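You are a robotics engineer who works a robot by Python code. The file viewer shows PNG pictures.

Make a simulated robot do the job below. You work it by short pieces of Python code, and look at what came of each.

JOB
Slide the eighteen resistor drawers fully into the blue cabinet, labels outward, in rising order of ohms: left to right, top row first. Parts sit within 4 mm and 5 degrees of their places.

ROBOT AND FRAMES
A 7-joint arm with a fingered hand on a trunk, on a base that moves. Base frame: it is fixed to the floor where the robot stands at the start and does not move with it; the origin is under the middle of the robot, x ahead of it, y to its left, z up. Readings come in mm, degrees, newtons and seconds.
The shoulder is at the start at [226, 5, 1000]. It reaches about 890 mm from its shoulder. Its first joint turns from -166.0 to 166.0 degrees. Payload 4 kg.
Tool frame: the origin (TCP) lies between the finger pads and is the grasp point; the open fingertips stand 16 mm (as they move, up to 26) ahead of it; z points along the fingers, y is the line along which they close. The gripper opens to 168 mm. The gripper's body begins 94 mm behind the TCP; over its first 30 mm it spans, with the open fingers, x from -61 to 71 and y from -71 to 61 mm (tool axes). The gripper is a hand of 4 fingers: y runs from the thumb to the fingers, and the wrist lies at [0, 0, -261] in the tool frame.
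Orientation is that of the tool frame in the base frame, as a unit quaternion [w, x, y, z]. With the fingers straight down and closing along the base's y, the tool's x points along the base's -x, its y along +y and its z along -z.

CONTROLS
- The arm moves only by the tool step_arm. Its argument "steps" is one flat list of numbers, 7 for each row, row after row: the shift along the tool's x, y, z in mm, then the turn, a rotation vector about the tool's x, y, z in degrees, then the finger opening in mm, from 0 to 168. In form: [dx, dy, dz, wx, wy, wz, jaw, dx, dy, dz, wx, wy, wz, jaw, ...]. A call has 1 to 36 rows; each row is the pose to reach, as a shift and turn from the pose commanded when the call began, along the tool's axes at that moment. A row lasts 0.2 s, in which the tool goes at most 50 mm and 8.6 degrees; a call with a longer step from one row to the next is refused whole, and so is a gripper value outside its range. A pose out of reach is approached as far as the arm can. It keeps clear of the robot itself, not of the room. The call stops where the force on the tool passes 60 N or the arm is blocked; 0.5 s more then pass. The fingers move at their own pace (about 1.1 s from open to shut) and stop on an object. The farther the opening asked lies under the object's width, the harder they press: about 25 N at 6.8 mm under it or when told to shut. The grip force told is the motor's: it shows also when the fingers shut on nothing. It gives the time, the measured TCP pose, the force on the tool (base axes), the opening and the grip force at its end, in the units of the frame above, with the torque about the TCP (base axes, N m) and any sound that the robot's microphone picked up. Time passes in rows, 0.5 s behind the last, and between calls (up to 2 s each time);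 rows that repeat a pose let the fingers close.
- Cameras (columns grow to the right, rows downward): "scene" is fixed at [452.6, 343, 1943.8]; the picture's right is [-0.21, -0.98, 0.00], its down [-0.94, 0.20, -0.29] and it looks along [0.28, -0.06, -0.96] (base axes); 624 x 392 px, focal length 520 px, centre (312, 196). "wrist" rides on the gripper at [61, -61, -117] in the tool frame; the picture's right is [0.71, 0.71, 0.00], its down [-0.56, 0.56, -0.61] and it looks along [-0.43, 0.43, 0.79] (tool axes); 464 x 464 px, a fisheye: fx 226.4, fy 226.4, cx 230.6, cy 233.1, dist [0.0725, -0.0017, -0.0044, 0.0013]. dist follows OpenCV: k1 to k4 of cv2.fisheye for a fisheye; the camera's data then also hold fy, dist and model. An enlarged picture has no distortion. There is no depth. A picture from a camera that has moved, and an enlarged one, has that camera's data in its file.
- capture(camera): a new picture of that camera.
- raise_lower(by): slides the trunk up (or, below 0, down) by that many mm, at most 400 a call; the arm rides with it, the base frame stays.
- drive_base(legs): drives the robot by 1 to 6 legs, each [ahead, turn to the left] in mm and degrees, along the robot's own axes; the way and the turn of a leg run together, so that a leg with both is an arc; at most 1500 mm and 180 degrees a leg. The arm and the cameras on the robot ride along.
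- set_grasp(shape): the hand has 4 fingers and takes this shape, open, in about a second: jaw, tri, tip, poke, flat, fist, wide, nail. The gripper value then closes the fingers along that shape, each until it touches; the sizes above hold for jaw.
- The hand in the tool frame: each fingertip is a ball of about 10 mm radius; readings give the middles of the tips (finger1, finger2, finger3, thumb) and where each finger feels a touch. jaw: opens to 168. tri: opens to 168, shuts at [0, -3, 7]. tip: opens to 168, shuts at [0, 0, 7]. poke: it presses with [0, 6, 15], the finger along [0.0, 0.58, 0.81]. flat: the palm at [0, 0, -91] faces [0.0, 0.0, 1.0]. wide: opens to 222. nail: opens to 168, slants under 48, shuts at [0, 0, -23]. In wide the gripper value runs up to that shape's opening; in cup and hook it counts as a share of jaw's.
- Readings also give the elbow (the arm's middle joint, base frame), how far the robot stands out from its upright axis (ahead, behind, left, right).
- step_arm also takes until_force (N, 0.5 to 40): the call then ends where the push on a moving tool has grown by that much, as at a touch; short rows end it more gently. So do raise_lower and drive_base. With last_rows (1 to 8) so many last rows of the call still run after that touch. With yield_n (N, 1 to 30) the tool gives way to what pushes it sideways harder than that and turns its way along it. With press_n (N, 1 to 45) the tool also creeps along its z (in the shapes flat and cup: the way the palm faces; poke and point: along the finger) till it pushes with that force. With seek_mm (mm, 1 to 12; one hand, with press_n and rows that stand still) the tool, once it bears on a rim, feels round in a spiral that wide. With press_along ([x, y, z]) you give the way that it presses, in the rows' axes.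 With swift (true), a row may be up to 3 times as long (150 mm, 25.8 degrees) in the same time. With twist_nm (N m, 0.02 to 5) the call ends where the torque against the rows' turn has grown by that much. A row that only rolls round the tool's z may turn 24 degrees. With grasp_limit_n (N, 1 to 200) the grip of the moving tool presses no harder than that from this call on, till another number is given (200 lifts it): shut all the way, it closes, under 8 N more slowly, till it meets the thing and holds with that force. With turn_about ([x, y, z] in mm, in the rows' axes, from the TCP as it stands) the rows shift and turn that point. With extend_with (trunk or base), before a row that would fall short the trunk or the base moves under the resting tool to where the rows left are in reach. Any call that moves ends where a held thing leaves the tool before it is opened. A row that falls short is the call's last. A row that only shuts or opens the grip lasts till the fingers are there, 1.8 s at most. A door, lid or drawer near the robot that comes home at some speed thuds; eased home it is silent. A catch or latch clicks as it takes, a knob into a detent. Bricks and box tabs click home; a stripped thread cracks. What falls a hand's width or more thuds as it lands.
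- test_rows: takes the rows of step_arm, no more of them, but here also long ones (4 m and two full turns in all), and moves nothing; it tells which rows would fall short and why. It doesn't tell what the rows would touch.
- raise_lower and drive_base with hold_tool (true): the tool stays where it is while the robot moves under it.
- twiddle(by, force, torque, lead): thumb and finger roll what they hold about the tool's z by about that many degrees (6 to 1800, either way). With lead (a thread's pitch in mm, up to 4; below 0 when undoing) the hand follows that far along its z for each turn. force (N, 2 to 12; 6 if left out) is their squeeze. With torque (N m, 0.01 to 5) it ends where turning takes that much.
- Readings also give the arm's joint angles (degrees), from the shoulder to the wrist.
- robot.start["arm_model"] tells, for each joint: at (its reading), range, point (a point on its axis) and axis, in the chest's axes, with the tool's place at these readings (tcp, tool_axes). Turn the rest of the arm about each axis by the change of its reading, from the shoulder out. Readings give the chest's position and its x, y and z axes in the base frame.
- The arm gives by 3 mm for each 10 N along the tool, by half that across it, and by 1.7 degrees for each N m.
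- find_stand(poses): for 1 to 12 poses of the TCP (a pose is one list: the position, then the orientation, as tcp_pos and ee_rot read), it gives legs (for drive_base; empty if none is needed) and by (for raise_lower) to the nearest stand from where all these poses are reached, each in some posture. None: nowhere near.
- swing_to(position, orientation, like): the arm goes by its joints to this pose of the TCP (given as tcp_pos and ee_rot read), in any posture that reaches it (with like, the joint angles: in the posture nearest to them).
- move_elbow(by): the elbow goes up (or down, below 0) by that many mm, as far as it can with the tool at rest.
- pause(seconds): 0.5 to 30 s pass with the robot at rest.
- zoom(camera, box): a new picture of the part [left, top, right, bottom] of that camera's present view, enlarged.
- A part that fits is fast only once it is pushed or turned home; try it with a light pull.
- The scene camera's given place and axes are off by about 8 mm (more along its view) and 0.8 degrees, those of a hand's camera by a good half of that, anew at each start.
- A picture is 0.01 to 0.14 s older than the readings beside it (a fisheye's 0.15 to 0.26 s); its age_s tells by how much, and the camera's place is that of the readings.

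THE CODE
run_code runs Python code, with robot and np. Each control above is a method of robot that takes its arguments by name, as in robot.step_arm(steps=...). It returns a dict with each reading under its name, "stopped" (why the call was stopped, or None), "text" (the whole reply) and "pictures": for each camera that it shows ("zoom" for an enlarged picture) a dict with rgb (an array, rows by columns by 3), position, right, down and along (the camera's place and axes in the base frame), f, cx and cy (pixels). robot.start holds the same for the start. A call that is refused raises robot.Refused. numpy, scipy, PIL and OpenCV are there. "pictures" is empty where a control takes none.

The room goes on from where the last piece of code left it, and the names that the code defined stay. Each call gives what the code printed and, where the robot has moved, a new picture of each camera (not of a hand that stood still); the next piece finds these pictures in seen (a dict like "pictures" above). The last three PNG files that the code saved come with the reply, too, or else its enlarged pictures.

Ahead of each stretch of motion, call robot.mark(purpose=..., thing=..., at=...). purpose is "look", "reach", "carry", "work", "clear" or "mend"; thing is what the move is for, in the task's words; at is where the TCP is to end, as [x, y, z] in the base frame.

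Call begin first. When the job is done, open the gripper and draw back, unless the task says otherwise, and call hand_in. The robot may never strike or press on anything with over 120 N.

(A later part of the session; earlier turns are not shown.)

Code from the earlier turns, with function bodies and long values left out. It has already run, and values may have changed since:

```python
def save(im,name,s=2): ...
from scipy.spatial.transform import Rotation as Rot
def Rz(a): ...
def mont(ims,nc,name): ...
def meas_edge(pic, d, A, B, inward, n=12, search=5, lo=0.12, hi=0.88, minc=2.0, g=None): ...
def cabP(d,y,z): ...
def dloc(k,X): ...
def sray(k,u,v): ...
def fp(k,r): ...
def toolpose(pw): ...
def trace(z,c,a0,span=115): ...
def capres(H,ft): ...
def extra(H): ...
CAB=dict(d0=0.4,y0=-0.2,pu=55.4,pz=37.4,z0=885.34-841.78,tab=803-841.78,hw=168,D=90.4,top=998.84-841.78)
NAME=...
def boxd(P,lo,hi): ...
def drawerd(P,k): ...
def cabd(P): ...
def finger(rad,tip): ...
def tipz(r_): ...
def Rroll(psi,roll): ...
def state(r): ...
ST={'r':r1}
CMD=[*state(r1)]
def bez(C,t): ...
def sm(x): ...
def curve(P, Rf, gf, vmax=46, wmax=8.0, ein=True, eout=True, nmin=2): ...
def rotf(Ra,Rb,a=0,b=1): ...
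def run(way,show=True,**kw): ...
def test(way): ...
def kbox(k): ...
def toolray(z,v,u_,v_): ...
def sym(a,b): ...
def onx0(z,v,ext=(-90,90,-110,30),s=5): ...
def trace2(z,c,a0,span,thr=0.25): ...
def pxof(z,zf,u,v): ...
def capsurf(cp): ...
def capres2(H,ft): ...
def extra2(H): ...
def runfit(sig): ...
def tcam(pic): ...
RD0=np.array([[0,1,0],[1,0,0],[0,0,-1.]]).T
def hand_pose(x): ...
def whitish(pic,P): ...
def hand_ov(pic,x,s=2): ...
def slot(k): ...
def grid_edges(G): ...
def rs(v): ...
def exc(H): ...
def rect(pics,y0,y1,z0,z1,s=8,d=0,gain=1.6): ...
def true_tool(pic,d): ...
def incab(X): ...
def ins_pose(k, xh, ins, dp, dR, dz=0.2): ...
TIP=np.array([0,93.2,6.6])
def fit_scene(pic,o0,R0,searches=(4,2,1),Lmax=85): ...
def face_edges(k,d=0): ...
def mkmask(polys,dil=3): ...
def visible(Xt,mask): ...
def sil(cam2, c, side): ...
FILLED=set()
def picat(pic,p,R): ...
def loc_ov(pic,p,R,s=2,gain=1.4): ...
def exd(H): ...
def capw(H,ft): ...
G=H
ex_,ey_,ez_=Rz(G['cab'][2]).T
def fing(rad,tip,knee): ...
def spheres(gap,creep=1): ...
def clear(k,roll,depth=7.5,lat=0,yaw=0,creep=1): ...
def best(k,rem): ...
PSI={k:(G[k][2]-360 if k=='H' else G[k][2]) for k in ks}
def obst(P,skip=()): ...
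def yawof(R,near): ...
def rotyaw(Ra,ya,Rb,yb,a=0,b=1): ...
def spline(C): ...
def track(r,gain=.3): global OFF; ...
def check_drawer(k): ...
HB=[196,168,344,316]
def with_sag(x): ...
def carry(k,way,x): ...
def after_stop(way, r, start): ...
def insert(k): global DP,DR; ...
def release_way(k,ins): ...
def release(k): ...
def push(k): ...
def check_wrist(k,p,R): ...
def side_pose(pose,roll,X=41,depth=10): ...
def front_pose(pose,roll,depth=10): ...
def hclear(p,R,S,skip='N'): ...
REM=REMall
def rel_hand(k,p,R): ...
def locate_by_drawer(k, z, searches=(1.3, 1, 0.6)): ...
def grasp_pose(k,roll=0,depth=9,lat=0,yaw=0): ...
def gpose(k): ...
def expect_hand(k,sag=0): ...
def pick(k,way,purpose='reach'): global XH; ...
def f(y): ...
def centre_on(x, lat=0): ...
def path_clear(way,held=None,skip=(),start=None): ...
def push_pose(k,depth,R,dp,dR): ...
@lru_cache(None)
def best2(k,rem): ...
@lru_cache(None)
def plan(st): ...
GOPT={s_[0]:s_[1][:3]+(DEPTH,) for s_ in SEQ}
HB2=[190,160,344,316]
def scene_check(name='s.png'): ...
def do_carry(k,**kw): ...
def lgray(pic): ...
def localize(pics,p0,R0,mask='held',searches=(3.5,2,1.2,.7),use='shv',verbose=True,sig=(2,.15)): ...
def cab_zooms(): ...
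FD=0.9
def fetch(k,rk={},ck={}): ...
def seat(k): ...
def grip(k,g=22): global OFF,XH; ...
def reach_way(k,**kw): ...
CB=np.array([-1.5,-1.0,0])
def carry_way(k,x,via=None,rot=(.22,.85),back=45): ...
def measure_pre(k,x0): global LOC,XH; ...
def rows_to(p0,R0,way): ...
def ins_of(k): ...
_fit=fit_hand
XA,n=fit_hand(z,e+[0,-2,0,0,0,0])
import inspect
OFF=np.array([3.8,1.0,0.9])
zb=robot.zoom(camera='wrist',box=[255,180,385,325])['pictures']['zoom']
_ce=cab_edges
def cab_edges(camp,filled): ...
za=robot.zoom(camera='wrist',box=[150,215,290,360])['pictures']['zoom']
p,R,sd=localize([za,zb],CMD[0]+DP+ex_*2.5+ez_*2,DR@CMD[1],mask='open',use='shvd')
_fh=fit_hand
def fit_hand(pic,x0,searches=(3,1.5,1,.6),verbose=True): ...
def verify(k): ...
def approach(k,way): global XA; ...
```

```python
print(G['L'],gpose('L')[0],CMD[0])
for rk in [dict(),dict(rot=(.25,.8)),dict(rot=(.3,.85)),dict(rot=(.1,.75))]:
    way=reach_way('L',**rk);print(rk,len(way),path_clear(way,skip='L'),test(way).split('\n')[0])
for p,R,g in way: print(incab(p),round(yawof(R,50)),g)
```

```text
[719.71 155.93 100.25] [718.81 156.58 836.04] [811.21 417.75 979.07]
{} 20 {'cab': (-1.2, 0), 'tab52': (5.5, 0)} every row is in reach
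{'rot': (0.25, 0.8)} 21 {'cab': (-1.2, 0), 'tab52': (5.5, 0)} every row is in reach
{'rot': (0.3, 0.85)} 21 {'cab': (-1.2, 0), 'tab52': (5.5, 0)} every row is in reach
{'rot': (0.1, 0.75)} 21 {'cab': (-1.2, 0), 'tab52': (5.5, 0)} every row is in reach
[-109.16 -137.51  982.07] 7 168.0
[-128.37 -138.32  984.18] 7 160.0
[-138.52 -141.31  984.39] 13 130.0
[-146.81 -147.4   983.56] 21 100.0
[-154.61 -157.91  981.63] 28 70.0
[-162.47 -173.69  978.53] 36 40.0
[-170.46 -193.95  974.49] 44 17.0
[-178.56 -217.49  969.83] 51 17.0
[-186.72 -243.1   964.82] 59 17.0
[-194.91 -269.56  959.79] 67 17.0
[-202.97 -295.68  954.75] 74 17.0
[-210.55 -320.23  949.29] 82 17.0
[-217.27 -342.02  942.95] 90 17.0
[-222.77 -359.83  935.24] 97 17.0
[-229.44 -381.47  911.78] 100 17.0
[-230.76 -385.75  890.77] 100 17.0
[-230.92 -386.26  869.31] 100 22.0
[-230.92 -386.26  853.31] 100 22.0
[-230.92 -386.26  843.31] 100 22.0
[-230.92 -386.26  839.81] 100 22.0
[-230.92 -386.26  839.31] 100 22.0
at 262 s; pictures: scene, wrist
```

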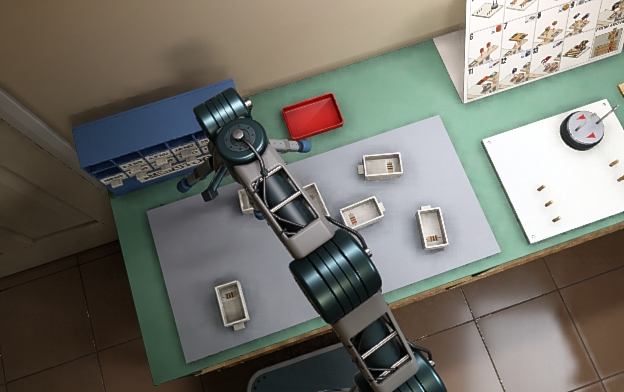

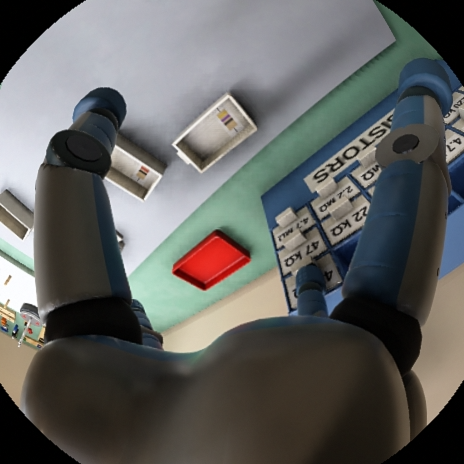

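```python
check_drawer('L'); print(fetch('L',rk=dict(rot=(.17,.8))))
```

```text
L moved by [ 0.02 -0.    0.02] inliers 50
21 every row is in reach {'cab': (-1.2, 0), 'tab52': (5.5, 0)}
t 266.5 stop None tcp [720.1 156.2 841.4] err [4.89 0.61 2.09] [-0.02 -0.14 -0.25] F [0.5, -0.6, 1.1] gap 23.2 0.0 q [91.6, -79.2, 36.3, 95.5, -2.6, 41.4, -104.6] [("joints allow a turn about the tool's z of", [280.0, -60.0])]
in hand [ 1.05 -0.41  4.65  6.21  0.55 -0.13] inl 153
shift [-1.21  0.23 -4.4 ] turn off [-0.79  0.55 -0.13] grip z by tcp 836.9977926916557
t 268.9 stop None tcp [718.8 157.2 836.1] err [4.81 1.39 1.19] [-0.02 -0.14 -0.25] F [-0.5, -0.1, -0.2] gap 5.0 12.3 q [91.8, -79.5, 36.7, 96.1, -2.5, 40.5, -104.6] [('touch', [None, [0.3, -0.4, 6.4], None, [0.6, -4.7, 5.7]]), ("joints allow a turn about the tool's z of", [280.0, -60.0])]
[[110.8, 0.5, -3.2], [-0.1, 5.3, 3.6], [-110.3, -0.3, -2.9], [-0.1, -11.2, 5.4]]
in hand [-0.46 -7.74 -5.34  5.73 -5.36 -1.09] inl 47
grip
at 269 s; pictures: scene, wrist, h.png
```

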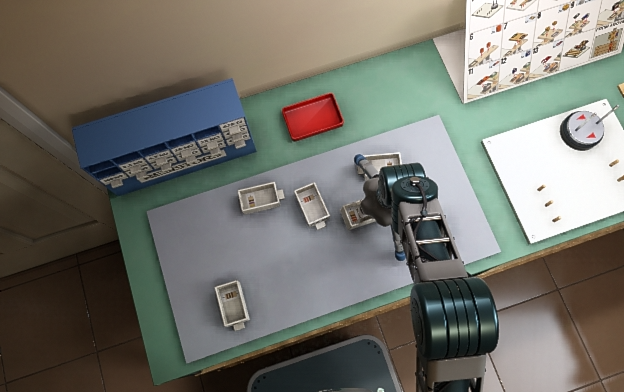

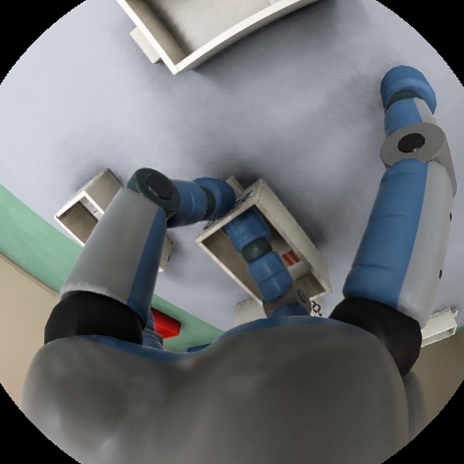

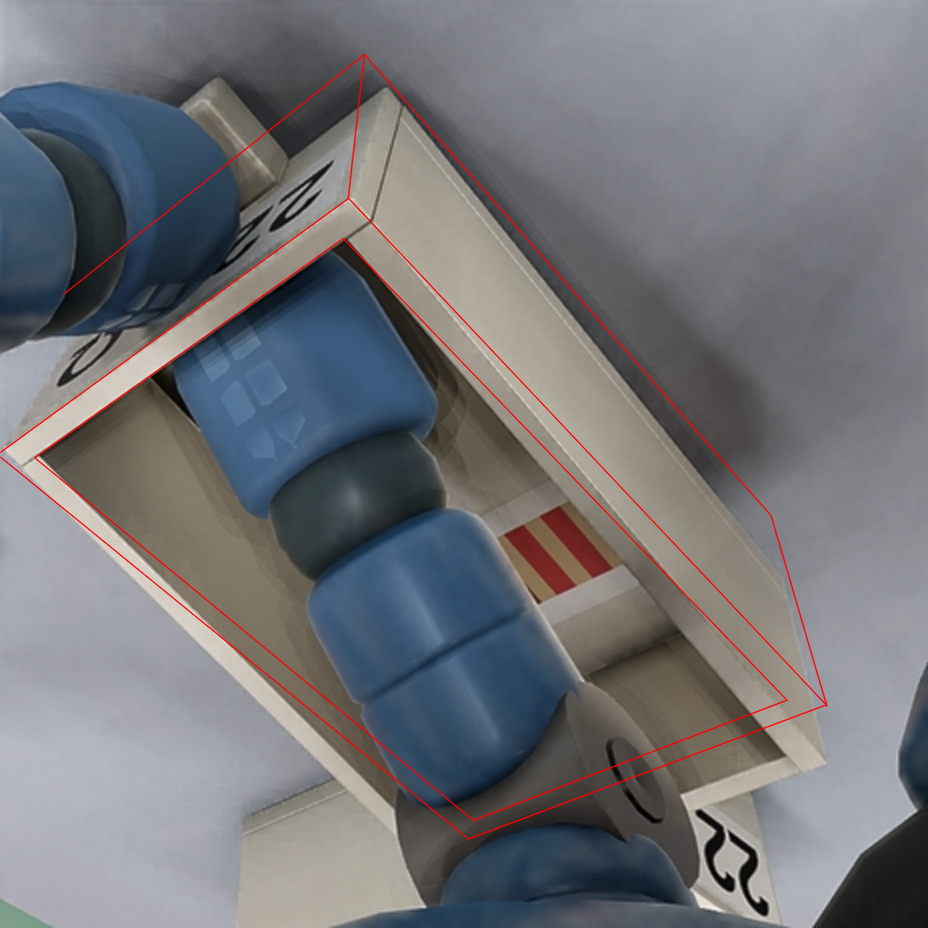

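```python
z=robot.zoom(camera='wrist',box=[180,160,350,330])['pictures']['zoom']
best=None
for pit in (-10,-15,-20,-25):
  for y in (-3,-6,-9):
    try: x,n=_fit(z,np.array([0,y,-2,6,pit,0.]),(4,3,1.5,1,.6),False)
    except Exception: continue
    if best is None or n>best[1]: best=(x,n)
print(best); save(hand_ov(z,best[0]),'h.png',1)
print(OFF)
```

```text
(array([ -1.4 ,  -6.15,  -2.07,   3.79, -12.47,  -2.17]), 130)
[4.21 0.88 0.93]
at 269 s; pictures: h.png
```

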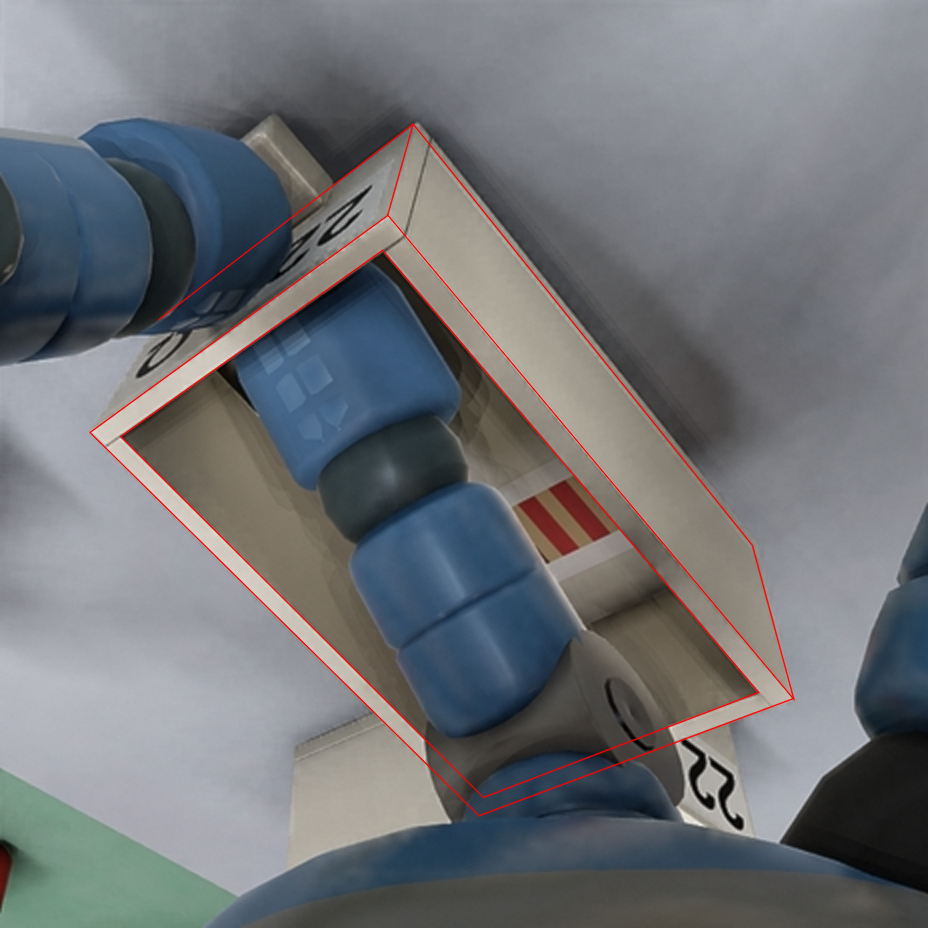

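```python
p0,R0=CMD;up=np.array([0,0,2.5])
robot.mark(purpose='mend',thing=NAME['L']+' drawer',at=[float(v) for v in p0+up])
r=run([(p0+up*t,R0,g) for t,g in ((.2,5),(.4,8),(.7,12),(.9,17),(1,22))])
DEPTH=5.2
z=robot.zoom(camera='wrist',box=HB2)['pictures']['zoom'];e=rel_hand('L',CMD[0]+OFF,CMD[1]);XA,n=fit_hand(z,e);save(hand_ov(z,XA),'h.png',1)
print(e,CMD[1]@centre_on(XA))
```

```text
t 270.7 stop None tcp [717.9 156.5 836.8] err [ 3.91  0.69 -0.61] [-0.02 -0.14 -0.25] F [0.5, 1.1, 0.3] gap 21.0 0.0 q [91.8, -79.4, 36.4, 96.1, -2.6, 40.8, -104.6] [("joints allow a turn about the tool's z of", [280.0, -60.0])]
in hand [-1.11 -3.76  1.86  5.99  0.73 -5.6 ] inl 150
[-1.01 -1.02  2.8   7.   -0.    0.  ] [ 1.31 -2.72 -0.66]
at 271 s; pictures: scene, wrist, h.png
```

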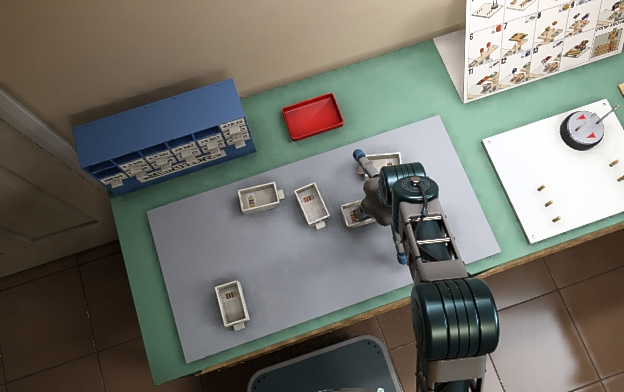

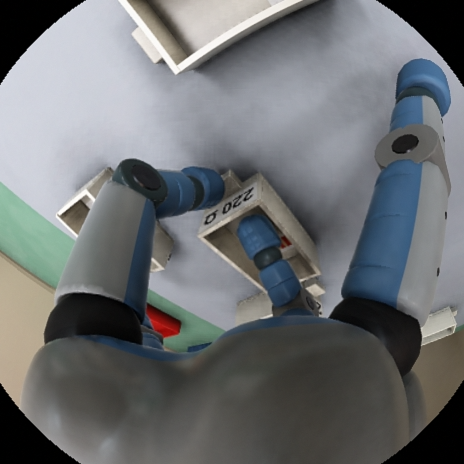

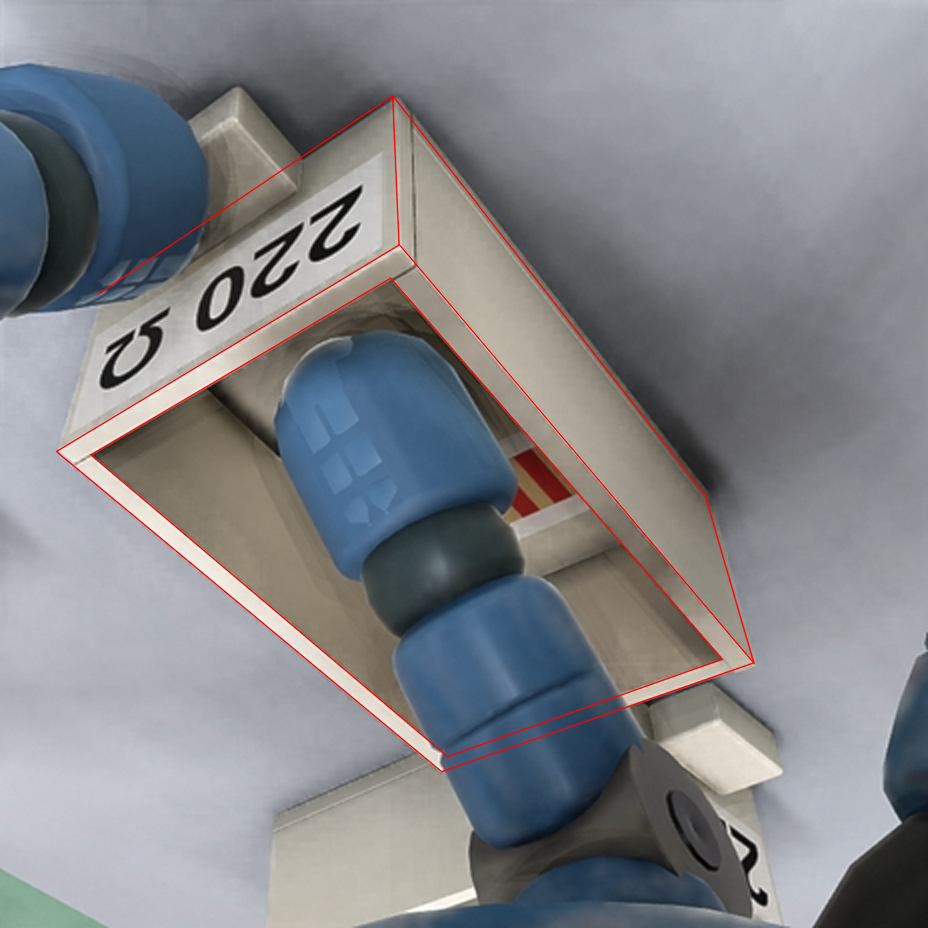

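```python
p0,R0=CMD;o,Rd=hand_pose(XA);W=R0@Rd;psn=np.degrees(np.arctan2(W[1,0],W[0,0]));print('yaw',psn,PSI['L'])
R1=Rz(psn-PSI['L'])@R0
pin=p0+R0@(o+Rd@np.array([1.5,0,-DEPTH]));p1=pin-R1@np.array([0,.6,6.3]);p1[2]=p0[2]-.3
print(p1-p0)
way=[(p0+(p1-p0)*.8,rotf(R0,R1)(.8),22),(p1,R1,22),(p1,R1,0)]
print(path_clear(way,skip='L'))
Xe=np.r_[R1.T@(p0+R0@o-p1),np.degrees(Rot.from_matrix(RD0.T@R1.T@W).as_rotvec())];print(Xe)
```

```text
yaw 94.62101191792854 100.23494083668301
[ 1.24 -2.65 -0.3 ]
{}
[-0.5  -0.87  1.48  5.98  0.34  0.01]
at 271 s; pictures: none, as the robot has not moved
```

```python
robot.mark(purpose='mend',thing=NAME['L']+' drawer',at=[float(v) for v in p1])
r=run(way,grasp_limit_n=12);print(r['fingertips']);PSI['L']=psn
z=robot.zoom(camera='wrist',box=HB)['pictures']['zoom'];XH,n=fit_hand(z,Xe);save(hand_ov(z,XH),'h.png',1)
OFF=np.array([3.9,1.0,0.9])
if n>85 and abs(XH[4]-Xe[4])<3.5 and r['finger_gap']<4: print(do_carry('L'))
```

```text
t 272.7 stop None tcp [718.4 155.6 837.2] err [3.17 2.44 0.09] [ 0.06  0.   -0.04] F [0.3, -0.1, 0.7] gap 0.5 12.0 q [91.3, -79.2, 36.2, 96.3, -1.8, 40.6, -99.3] [('touch', [None, [0.5, 1.6, 6.3], None, [-0.4, -1.6, 6.7]]), ("joints allow a turn about the tool's z of", [270.0, -70.0])]
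[[118.7, 0.4, -8.1], [0.1, 8.2, 6.0], [-118.3, -0.7, -8.0], [0.2, -9.8, 6.3]]
in hand [-0.95 -1.05  1.09  6.02  0.86  0.02] inl 144
17 every row is in reach {'Q': (14.9, 0), 'cab': (10.1, 16)}
t 276.3 stop None tcp [815.  475.2 989. ] err [4.65 1.09 0.32] [0.01 0.29 0.1 ] F [0.9, 0.5, -0.2] gap 0.1 11.6 q [36.8, -65.3, 36.5, 63.7, 33.9, 78.8, -5.7] [('touch', [None, [0.7, 1.0, 6.3], None, [1.2, -1.8, 6.3]]), ("joints allow a turn about the tool's z of", [220.0, -170.0])]
in hand [-0.94 -2.05 -0.83  6.53  4.24 -0.18] inl 92
loc [ 1.27  1.37 -1.23 -0.04  0.08  0.16] sd [0.31 0.34 0.4 ] {'d': (61, 0.37, 0.98), 'h': (18, 1.24, 1.31), 's': (2, 0.2, 1.69), 'v': (12, -0.47, 0.48)}
back centre [-12.16   1.26  -2.26] tilt [ 0.49  1.95 -0.19] true-cmd [ 3.89  1.4  -0.5 ]
True
at 276 s; pictures: scene, wrist, h.png
```

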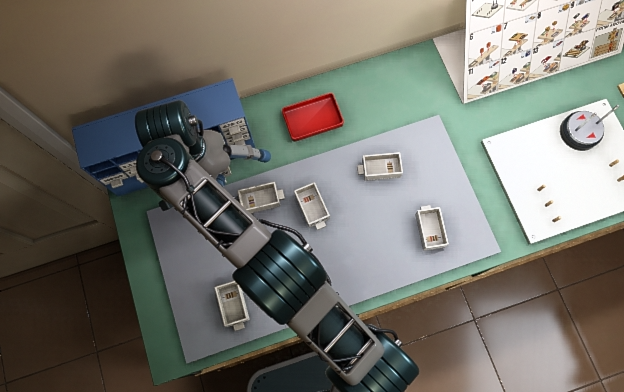

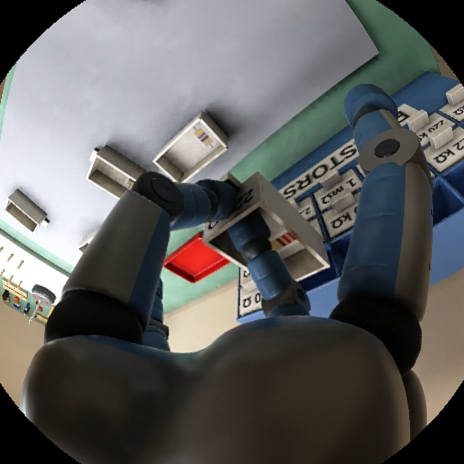

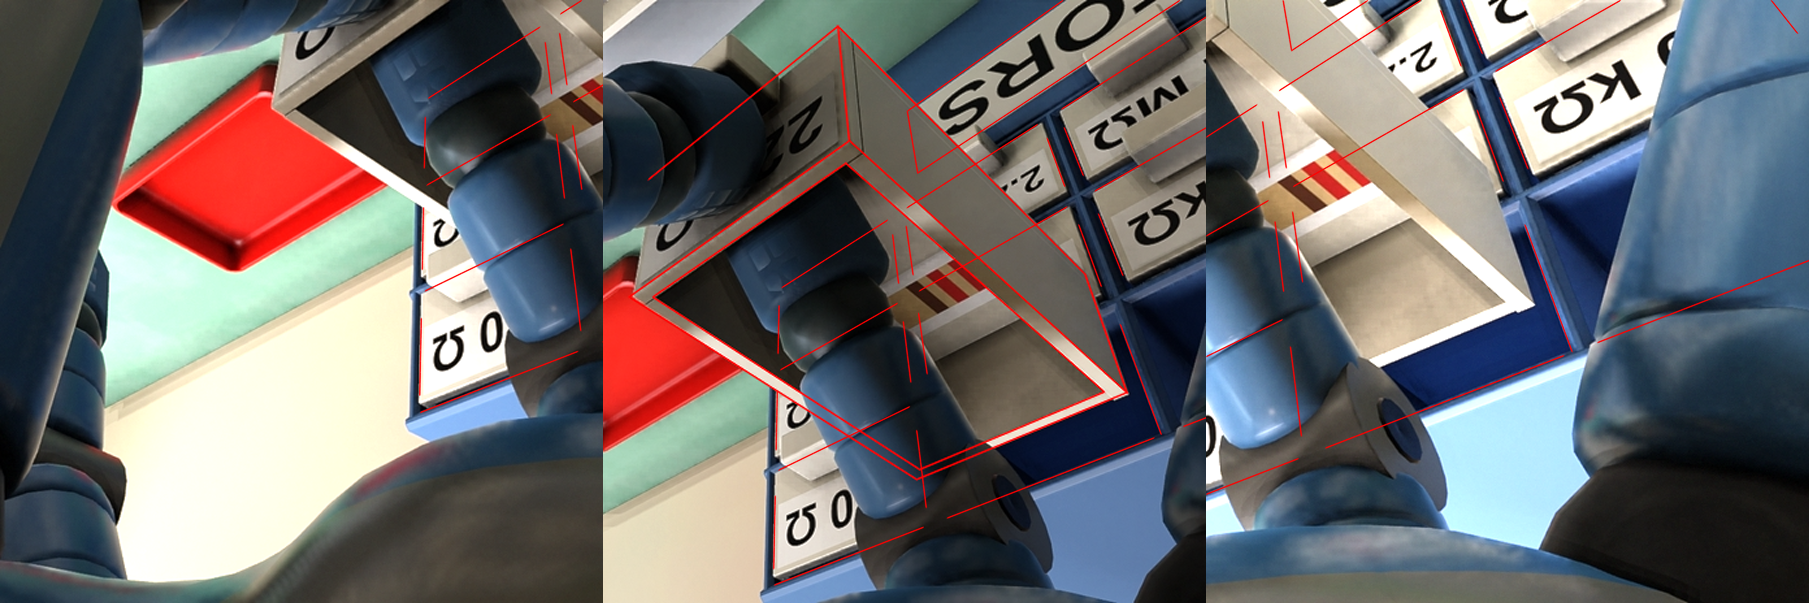

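```python
def backc(k,x,p,R):
    o,Rd=hand_pose(x);return incab(p+R@(o+Rd@np.array([G['len'],0,-16])))-[0,*slot(k)]
p,R,_=LOC
for box in (HB,HB2,[190,170,340,320]):
    z=robot.zoom(camera='wrist',box=box)['pictures']['zoom'];x,n=fit_hand(z,with_sag(np.array([-0.95,-1.05,1.09,6.02,0.86,0.02])));print(backc('L',x,p,R))
zs=cab_zooms();_n=cab_edges;cab_edges=_ce
p2,R2,_=localize(zs,CMD[0]+OFF+CB,CMD[1],use='shvd');cab_edges=_n;print('old model',backc('L',XH,p2,R2),p2-CMD[0])
p2,R2,_=localize(zs,p,R,use='shvd');print('new model',backc('L',XH,p2,R2),p2-CMD[0])
save(hand_ov(z,x),'h.png',1);print(CAB)
```

```text
in hand [-1.01 -2.01 -0.62  6.38  4.11 -0.14] inl 86
[-12.07   1.19  -2.28]
in hand [-0.94 -6.02 -0.98  7.41  2.23  0.71] inl 75
[-15.54   2.98   0.63]
in hand [-0.99 -2.   -0.72  6.49  4.19 -0.15] inl 89
[-12.08   1.24  -2.28]
loc [-0.37  0.93  0.11 -0.01 -0.    0.04] sd [0.79 0.65 0.65] {'d': (6, -0.03, 0.2), 'h': (14, 0.08, 0.11), 's': (2, 0.29, 0.82), 'v': (10, -0.07, 0.07)}
old model [-13.82   0.84  -0.8 ] [2.25 0.96 0.84]
loc [ 0.14 -0.19  0.1   0.01  0.07  0.1 ] sd [0.29 0.34 0.4 ] {'d': (60, 0.27, 0.76), 'h': (18, 1.28, 1.34), 's': (2, 0.29, 1.13), 'v': (12, -0.44, 0.45)}
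new model [-12.06   1.2   -2.25] [ 4.03  1.2  -0.4 ]
{'d0': 0.4, 'y0': 0.3, 'pu': 55.4, 'pz': 37.5, 'z0': np.float64(42.97049464361555), 'tab': -38.5, 'hw': 168, 'D': 90.4, 'top': 157.06000000000006}
at 276 s; pictures: h.png
```

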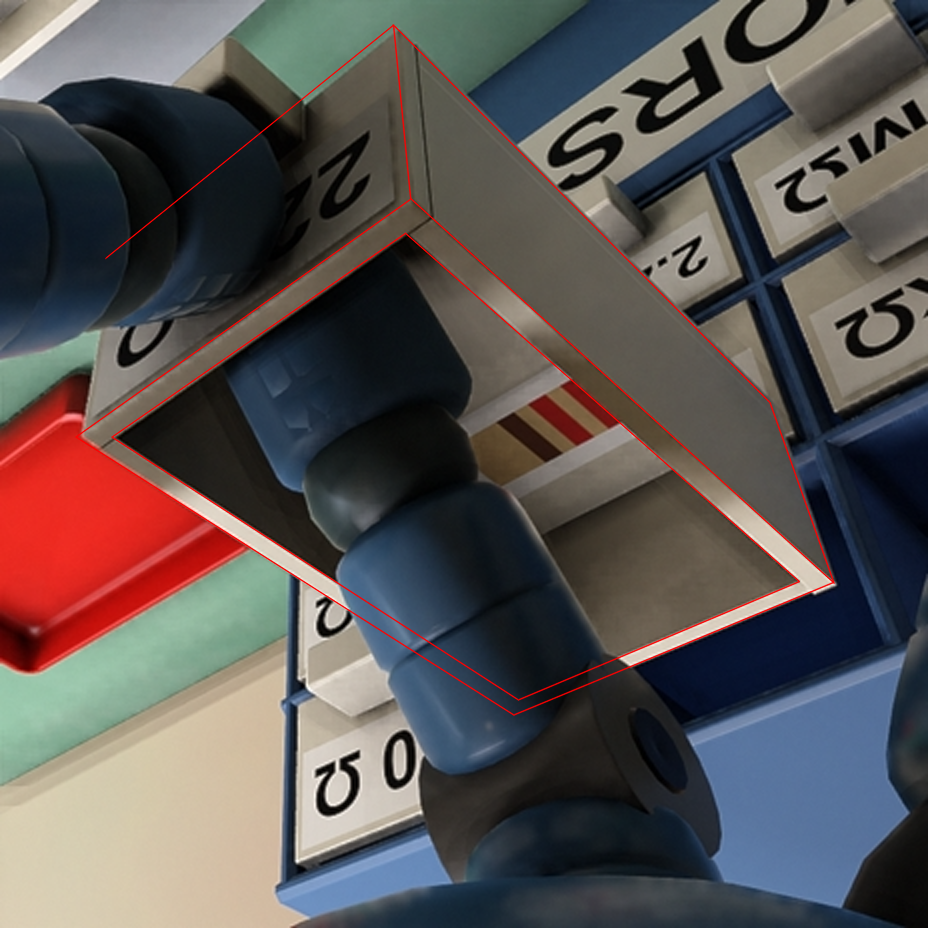

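```python
_cn=cab_edges
def loc2(zs):
    global cab_edges
    out=[]
    for m in (_ce,_cn):
        cab_edges=m
        try: out.append(localize(zs,CMD[0]+OFF+CB,CMD[1],use='shvd'))
        except Exception as e: print('loc failed',e)
    cab_edges=_cn
    if len(out)<2 or out[0][2][:3].max()>1.0: return out[-1]
    return (out[0][0]+out[1][0])/2,rotf(out[0][1],out[1][1])(.5),out[1][2]
def measure_pre(k,x0):
    global XH,LOC
    z=robot.zoom(camera='wrist',box=HB)['pictures']['zoom'];XH,n=fit_hand(z,x0)
    zs=cab_zooms();LOC=loc2(zs)
    p,R,sd=LOC;o,Rd=hand_pose(XH)
    print('back centre',backc(k,XH,p,R),'tilt',Rot.from_matrix(Rz(G['cab'][2]).T@R@Rd).as_euler('xyz',degrees=True),'true-cmd',p-CMD[0],'true-tcp',p-state(ST['r'])[0])
    im=hand_ov(z,XH,1);q=dict(z);q['rgb']=im
    mont([loc_ov(zs[0],p,R,1.3),loc_ov(q,p,R,1.3,1.1),loc_ov(zs[1],p,R,1.3,1.6)],3,'h.png')
    return n>78 and sd[:3].max()<.9 and np.abs(p-CMD[0]-OFF-CB).max()<3.2 and XH[4]<8
LOC=loc2(zs);print(backc('L',XH,*LOC[:2]),XH)
t_=seat('L')
```

```text
loc [-0.37  0.93  0.11 -0.01 -0.    0.04] sd [0.79 0.65 0.65] {'d': (6, -0.03, 0.2), 'h': (14, 0.08, 0.11), 's': (2, 0.29, 0.82), 'v': (10, -0.07, 0.07)}
loc [ 1.27  1.37 -1.23 -0.04  0.08  0.16] sd [0.31 0.34 0.4 ] {'d': (61, 0.36, 0.97), 'h': (18, 1.25, 1.33), 's': (2, 0.2, 1.69), 'v': (12, -0.47, 0.48)}
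[-12.99   1.05  -1.53] [-0.94 -2.05 -0.83  6.53  4.24 -0.18]
t 279.2 stop None tcp [869.8 480.6 987.1] err [ 4.26  1.12 -0.56] [-0.09  0.28 -0.08] F [-0.7, -0.8, 0.4] gap 0.1 12.0 q [20.4, -43.9, 40.4, 57.8, 39.5, 77.9, -16.2] [('touch', [None, [-0.3, 0.8, 5.6], None, [0.1, -2.2, 7.0]]), ("joints allow a turn about the tool's z of", [230.0, -160.0])]
t 281.6 stop None tcp [755.1 467.1 982.1] err [3.41 2.24 2.08] [-0.24 -0.15 -0.23] F [-0.9, 0.4, -0.2] gap 168.1 0.1 q [75.6, -102.7, 46.8, 47.3, 12.2, 83.5, 14.5] [("joints allow a turn about the tool's z of", [220.0, -190.0])]
t 285.4 stop stopped in row 17: the force on the tool changed by as much as was asked; the commanded pose now lies on the row's line, as far along as the tool got tcp [809.9 472.6 981.2] err [-1.16  0.57  1.18] [-0.25  0.01 -0.07] F [-3.1, -0.2, -0.2] gap 166.2 0.0 q [59.8, -84.7, 49.1, 43.4, 14.3, 85.1, 10.1] [('touch', [None, [-0.3, 98.9, 10.1], None, None]), ("joints allow a turn about the tool's z of", [220.0, -190.0]), ('stopped in row 17', "the force on the tool changed by as much as was asked; the commanded pose now lies on the row's line, as far along as the tool got")]
loc [ 0.97 -2.15  0.08 -0.24  0.17 -0.07] sd [0.33 0.28 0.33] {'d': (213, -0.48, 0.67), 'h': (1, -0.93, 0.93), 's': (49, -0.13, 0.4)}
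tip depth [-4.28 -2.53  5.32] true-cmd [ 5.57 -0.94  0.56] true-tcp [ 1.47 -2.15 -0.62]
at 285 s; pictures: scene, wrist, v.png
```

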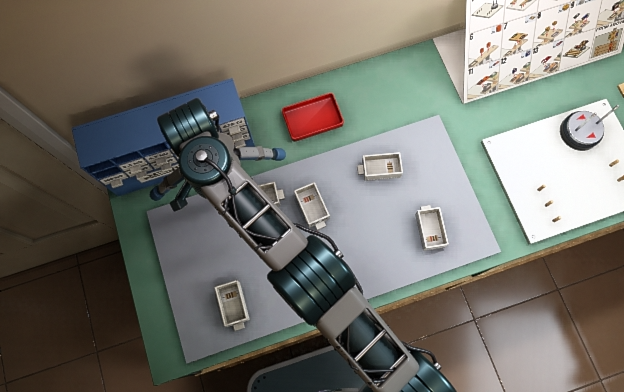

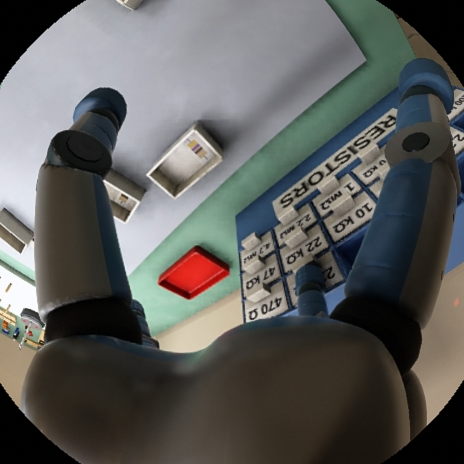

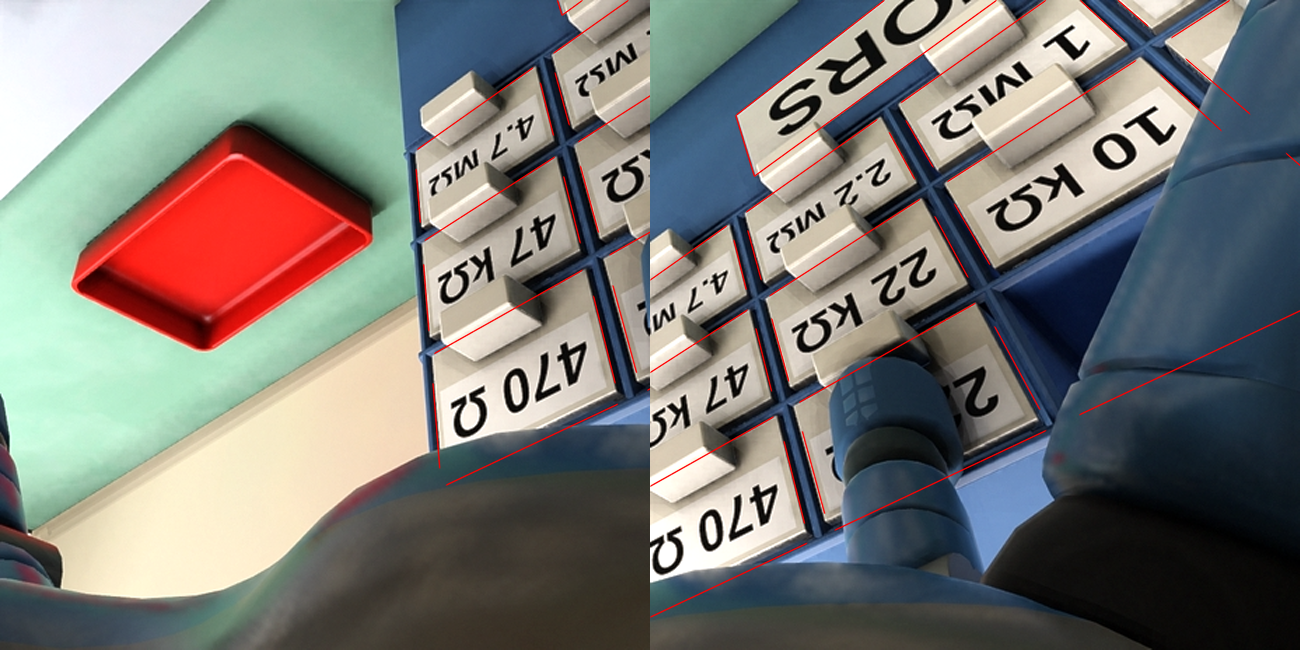

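```python
check_drawer('H');print(G['H'],gpose('H')[0],CMD[0])
for rk in [dict(rot=(.15,.8)),dict(rot=(.12,.85)),dict(rot=(.17,.88))]:
    way=reach_way('H',**rk);print(rk,len(way),path_clear(way,skip='H'),test(way).split('\n')[0])
for p,R,g in way: print(incab(p),round(yawof(R,-90)),g)
```

```text
H moved by [-0.02  0.   -0.  ] inliers 52
[689.84  51.3  176.9 ] [689.04  51.34 836.09] [805.8  471.4  980.02]
{'rot': (0.15, 0.8)} 32 {'cab': (-2.8, 0), 'tab42': (6.4, 0)} every row is in reach
{'rot': (0.12, 0.85)} 32 {'cab': (-2.8, 0), 'tab42': (6.4, 0)} every row is in reach
{'rot': (0.17, 0.88)} 32 {'cab': (-2.8, 0), 'tab42': (6.4, 0)} every row is in reach
[-108.09  -83.6   983.02] 7 168.0
[-128.09  -85.07  985.17] 7 160.0
[-145.51  -97.02  984.78] 3 130.0
[-150.79 -104.7   983.97] -5 100.0
[-156.25 -114.86  982.8 ] -13 70.0
[-162.04 -127.78  981.25] -21 40.0
[-168.15 -143.32  979.36] -29 17.0
[-174.56 -161.14  977.17] -37 17.0
[-181.22 -180.87  974.75] -45 17.0
[-188.07 -202.19  972.14] -53 17.0
[-195.09 -224.74  969.4 ] -61 17.0
[-202.21 -248.17  966.58] -69 17.0
[-209.41 -272.14  963.73] -77 17.0
[-216.62 -296.29  960.92] -85 17.0
[-223.79 -320.3   958.11] -93 17.0
[-230.81 -343.79  955.24] -101 17.0
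[-237.58 -366.44  952.22] -109 17.0
[-243.98 -387.89  948.97] -117 17.0
[-249.93 -407.79  945.39] -125 17.0
[-255.31 -425.81  941.4 ] -133 17.0
[-260.02 -441.58  936.93] -141 17.0
[-263.96 -454.77  931.87] -149 17.0
[-267.07 -465.18  926.19] -157 17.0
[-269.43 -473.08  919.89] -165 17.0
[-271.14 -478.81  913.03] -173 17.0
[-272.31 -482.72  905.64] -181 17.0
[-273.49 -486.66  887.48] -183 17.0
[-273.63 -487.13  869.36] -183 22.0
[-273.63 -487.13  853.36] -183 22.0
[-273.63 -487.13  843.36] -183 22.0
[-273.63 -487.13  839.86] -183 22.0
[-273.63 -487.13  839.36] -183 22.0
at 285 s; pictures: scene, wrist, 450_zoom.png
```

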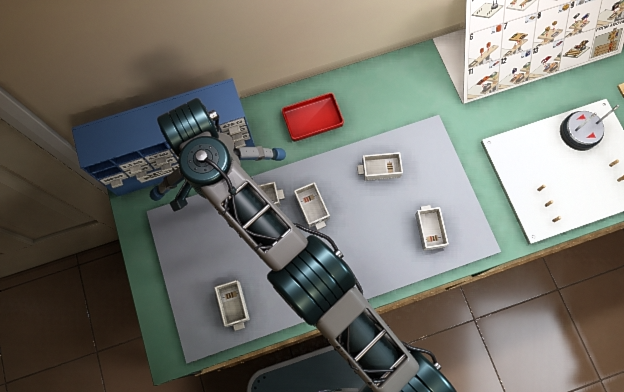

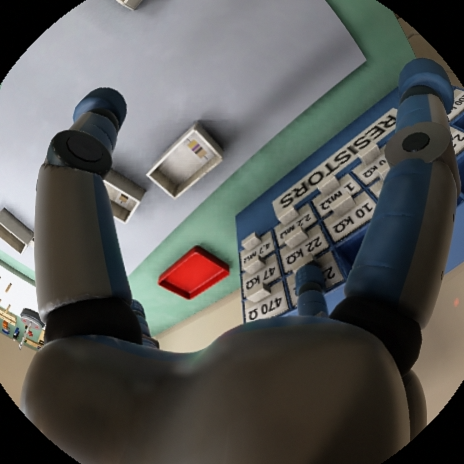

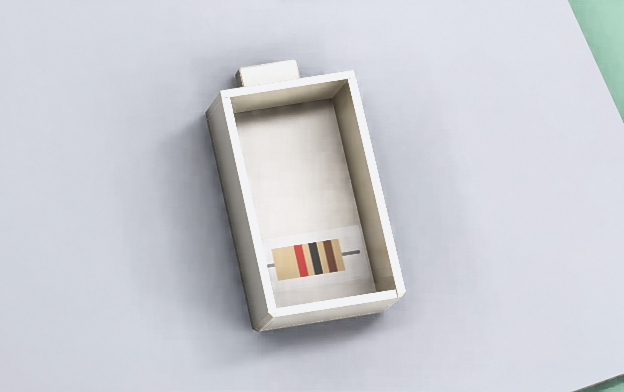

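```python
for k in 'HQPOB': GOPT[k]=GOPT[k][:3]+(5.2,)
print(fetch('H',rk=dict(rot=(.15,.8)),ck=dict(rot=(.2,.82),back=60,via=[cabP(-210,-170,140)] if False else None)))
```

```text
32 every row is in reach {'cab': (-2.8, 0), 'tab42': (6.4, 0)}
t 292.3 stop None tcp [687.8  51.1 841.5] err [2.89 0.79 1.44] [ 0.08  0.08 -0.22] F [-0.7, 0.5, 1.0] gap 21.7 0.0 q [115.4, -99.7, 83.4, 6.7, 65.6, 90.1, 108.1] [("joints allow a turn about the tool's z of", [80.0, -360.0])]
in hand [-0.76 -0.1   5.3  -0.65  0.85 -0.01] inl 163
shift [-0.68  0.85 -4.22] turn off [-0.65  0.85 -0.01] grip z by tcp 837.2834321524823
t 294.3 stop None tcp [688.2  52.1 835.6] err [ 3.97  0.93 -0.24] [ 0.08  0.08 -0.22] F [-0.3, 0.6, -0.1] gap 0.5 12.2 q [115.7, -100.1, 84.4, 5.7, 65.8, 90.1, 108.0] [('touch', [None, [-0.8, 2.5, 5.8], None, [-0.4, -1.4, 6.0]]), ("joints allow a turn about the tool's z of", [80.0, -360.0])]
[[114.3, -0.3, -4.6], [0.2, 9.0, 6.5], [-114.0, 0.1, -4.9], [-0.1, -6.6, 6.4]]
in hand [ 0.85 -0.64 -0.83 -0.52  1.96 -0.04] inl 142
30 every row is in reach {'cab': (10.1, 29)}
t 300.8 stop None tcp [788.4 694.1 950.7] err [5.34 1.52 1.28] [ 0.26 -0.13 -0.19] F [-0.6, 0.0, 0.0] gap 0.2 12.2 q [24.1, -67.3, 56.3, 36.3, 18.4, 83.9, 24.2] [('touch', [None, [0.1, 2.8, 6.2], None, [-0.6, 0.4, 6.3]]), ("joints allow a turn about the tool's z of", [210.0, -200.0])]
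in hand [ 0.77 -0.37 -0.64 -0.45  3.07 -0.06] inl 118
loc [ 0.87 -0.43  0.18  0.2   0.02 -0.14] sd [0.66 0.51 0.52] {'d': (20, 0.17, 0.3), 'h': (6, 0.98, 0.98), 's': (98, 0.13, 0.21), 'v': (3, -0.5, 0.5)}
loc [ 1.39 -0.36 -0.18  0.14  0.09 -0.19] sd [0.44 0.25 0.46] {'d': (136, -0.12, 0.33), 'h': (6, 1.47, 1.47), 's': (97, 0.09, 0.24), 'v': (5, -0.55, 0.55)}
back centre [-10.44  -0.57   0.63] tilt [ 0.26 -0.35 -0.19] true-cmd [ 4.36 -0.52  0.97] true-tcp [-0.98 -2.04 -0.31]
True
at 301 s; pictures: scene, wrist, h.png
```

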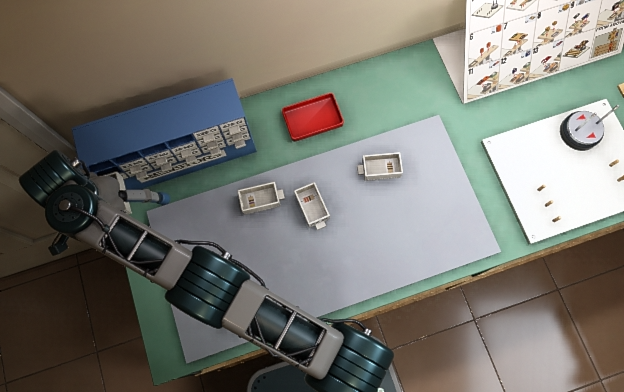

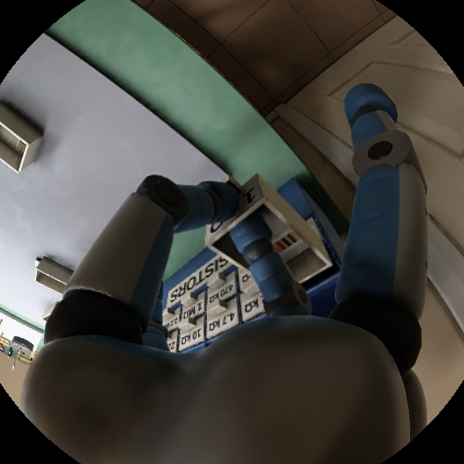

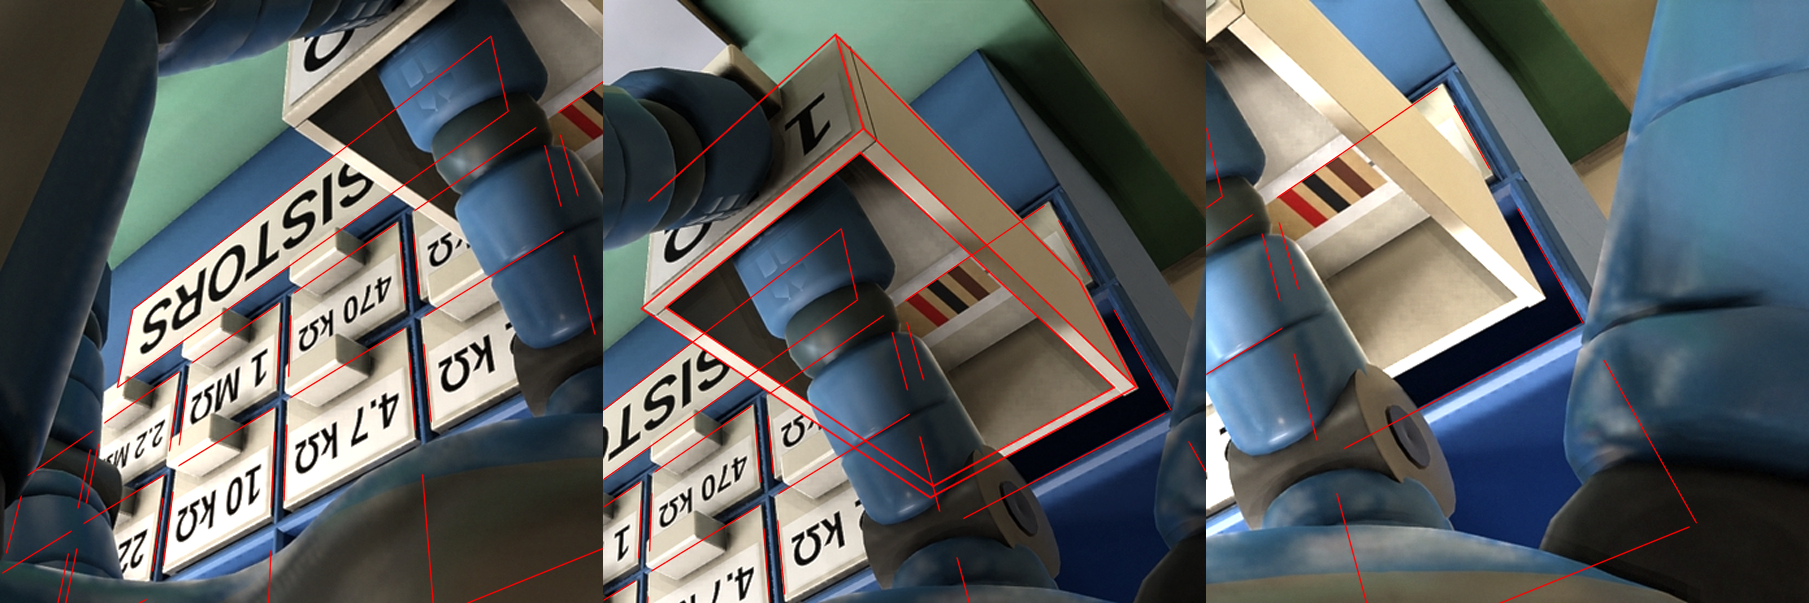

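```python
t_=seat('H')
if t_ is not None and t_>-9.5:
    check_drawer('Q')
    for rk in [dict(rot=(.15,.8)),dict(rot=(.2,.8))]:
        way=reach_way('Q',**rk);print(rk,len(way),path_clear(way,skip='Q'),test(way).split('\n')[0])
```

```text
t 303.0 stop None tcp [822.7 698.9 950.9] err [4.63 1.73 1.38] [0.18 0.17 0.1 ] F [0.2, -0.7, 0.6] gap 0.2 11.8 q [11.6, -50.2, 56.9, 35.2, 17.7, 85.2, 19.8] [('touch', [None, [-0.2, 3.8, 5.7], None, [-0.7, -0.8, 5.8]]), ("joints allow a turn about the tool's z of", [210.0, -200.0])]
t 305.5 stop None tcp [710.1 685.9 942.6] err [4.37 1.54 0.88] [ 0.35 -0.2   0.17] F [-0.2, 0.2, -0.2] gap 164.9 0.1 q [42.4, -92.9, 56.6, 37.2, 19.6, 84.1, 29.8] [("joints allow a turn about the tool's z of", [200.0, -210.0])]
t 310.2 stop stopped in row 21: the force on the tool changed by as much as was asked; the commanded pose now lies on the row's line, as far along as the tool got tcp [782.5 695.1 943.6] err [-0.68  1.38  1.88] [ 0.35 -0.2   0.17] F [-3.6, -0.9, 0.0] gap 167.7 0.1 q [23.9, -67.6, 57.0, 36.2, 18.8, 84.5, 23.8] [('touch', [None, [-1.9, 97.7, 14.1], None, None]), ("joints allow a turn about the tool's z of", [210.0, -200.0]), ('stopped in row 21', "the force on the tool changed by as much as was asked; the commanded pose now lies on the row's line, as far along as the tool got")]
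loc [ 0.19 -1.71 -0.07  0.01 -0.04  0.18] sd [0.33 0.15 0.38] {'d': (222, -0.1, 0.42), 's': (173, 0.15, 0.2)}
tip depth [-5.49  1.    5.47] true-cmd [5.28 0.31 1.12] true-tcp [ 0.69 -1.71 -0.77]
Q moved by [ 0. -0. -0.] inliers 63
{'rot': (0.15, 0.8)} 22 {'cab': (-2.3, 0), 'tab01': (5.8, 0), 'tab51': (8.2, 10), 'tab42': (11.1, 10), 'tab41': (13.8, 10), 'tab52': (5.0, 10)} every row is in reach
{'rot': (0.2, 0.8)} 22 {'cab': (-2.3, 0), 'tab01': (5.8, 0), 'tab51': (7.4, 10), 'tab42': (13.1, 9), 'tab52': (5.6, 10)} every row is in reach
at 310 s; pictures: scene, wrist, v.png
```

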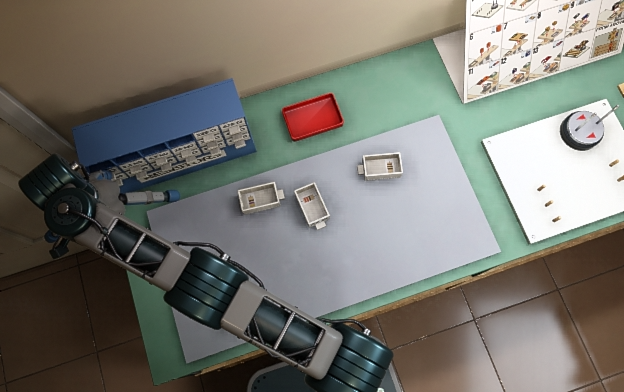

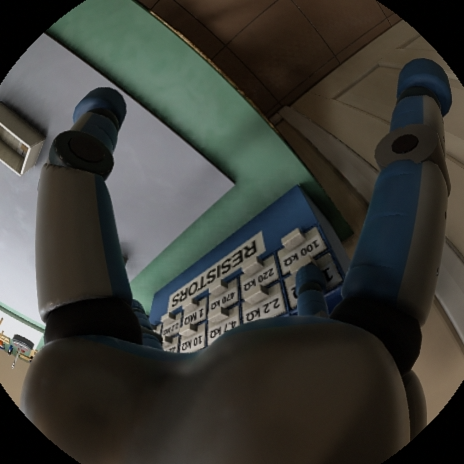

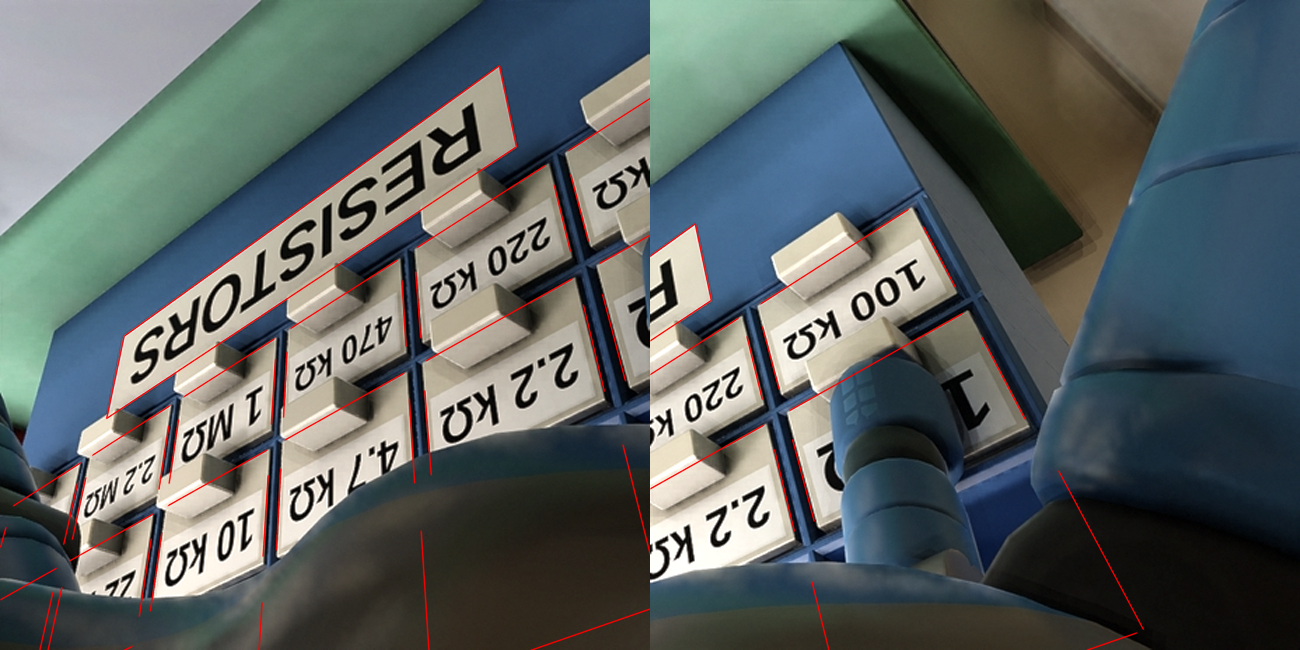

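```python
print(incab(gpose('Q')[0]),incab(CMD[0]))
for d in (-185,-200):
    rk=dict(rot=(.2,.8),via=[cabP(d,-130,935)])
    way=reach_way('Q',**rk);print(d,len(way),path_clear(way,skip='Q'),test(way).split('\n')[0])
# dry plan of the carry
sv=list(CMD);pg,Rg=gpose('Q');CMD[:]=[pg-OFF,Rg];x=with_sag(np.array([0,-.7,-.5,0,1.5,0]))
for ck in (dict(rot=(.2,.8)),dict(rot=(.2,.75),via=[cabP(-150,-150,965)],back=70),dict(rot=(.18,.6),via=[cabP(-130,-150,965)],back=70)):
    way=carry_way('Q',x,**ck);print(len(way),path_clear(way,x,skip='Q',start=(CMD[0],CMD[1],0)))
CMD[:]=sv
```

```text
[-128.29 -388.71  836.79] [-104.17  139.83  941.72]
-185 22 {'cab': (-2.3, 0), 'tab01': (5.8, 0)} every row is in reach
-200 22 {'cab': (-2.3, 0), 'tab01': (5.8, 0)} every row is in reach
21 {'cab': (10.1, 20)}
22 {'cab': (10.1, 21)}
25 {'cab': (10.1, 24)}
at 310 s; pictures: scene, wrist
```

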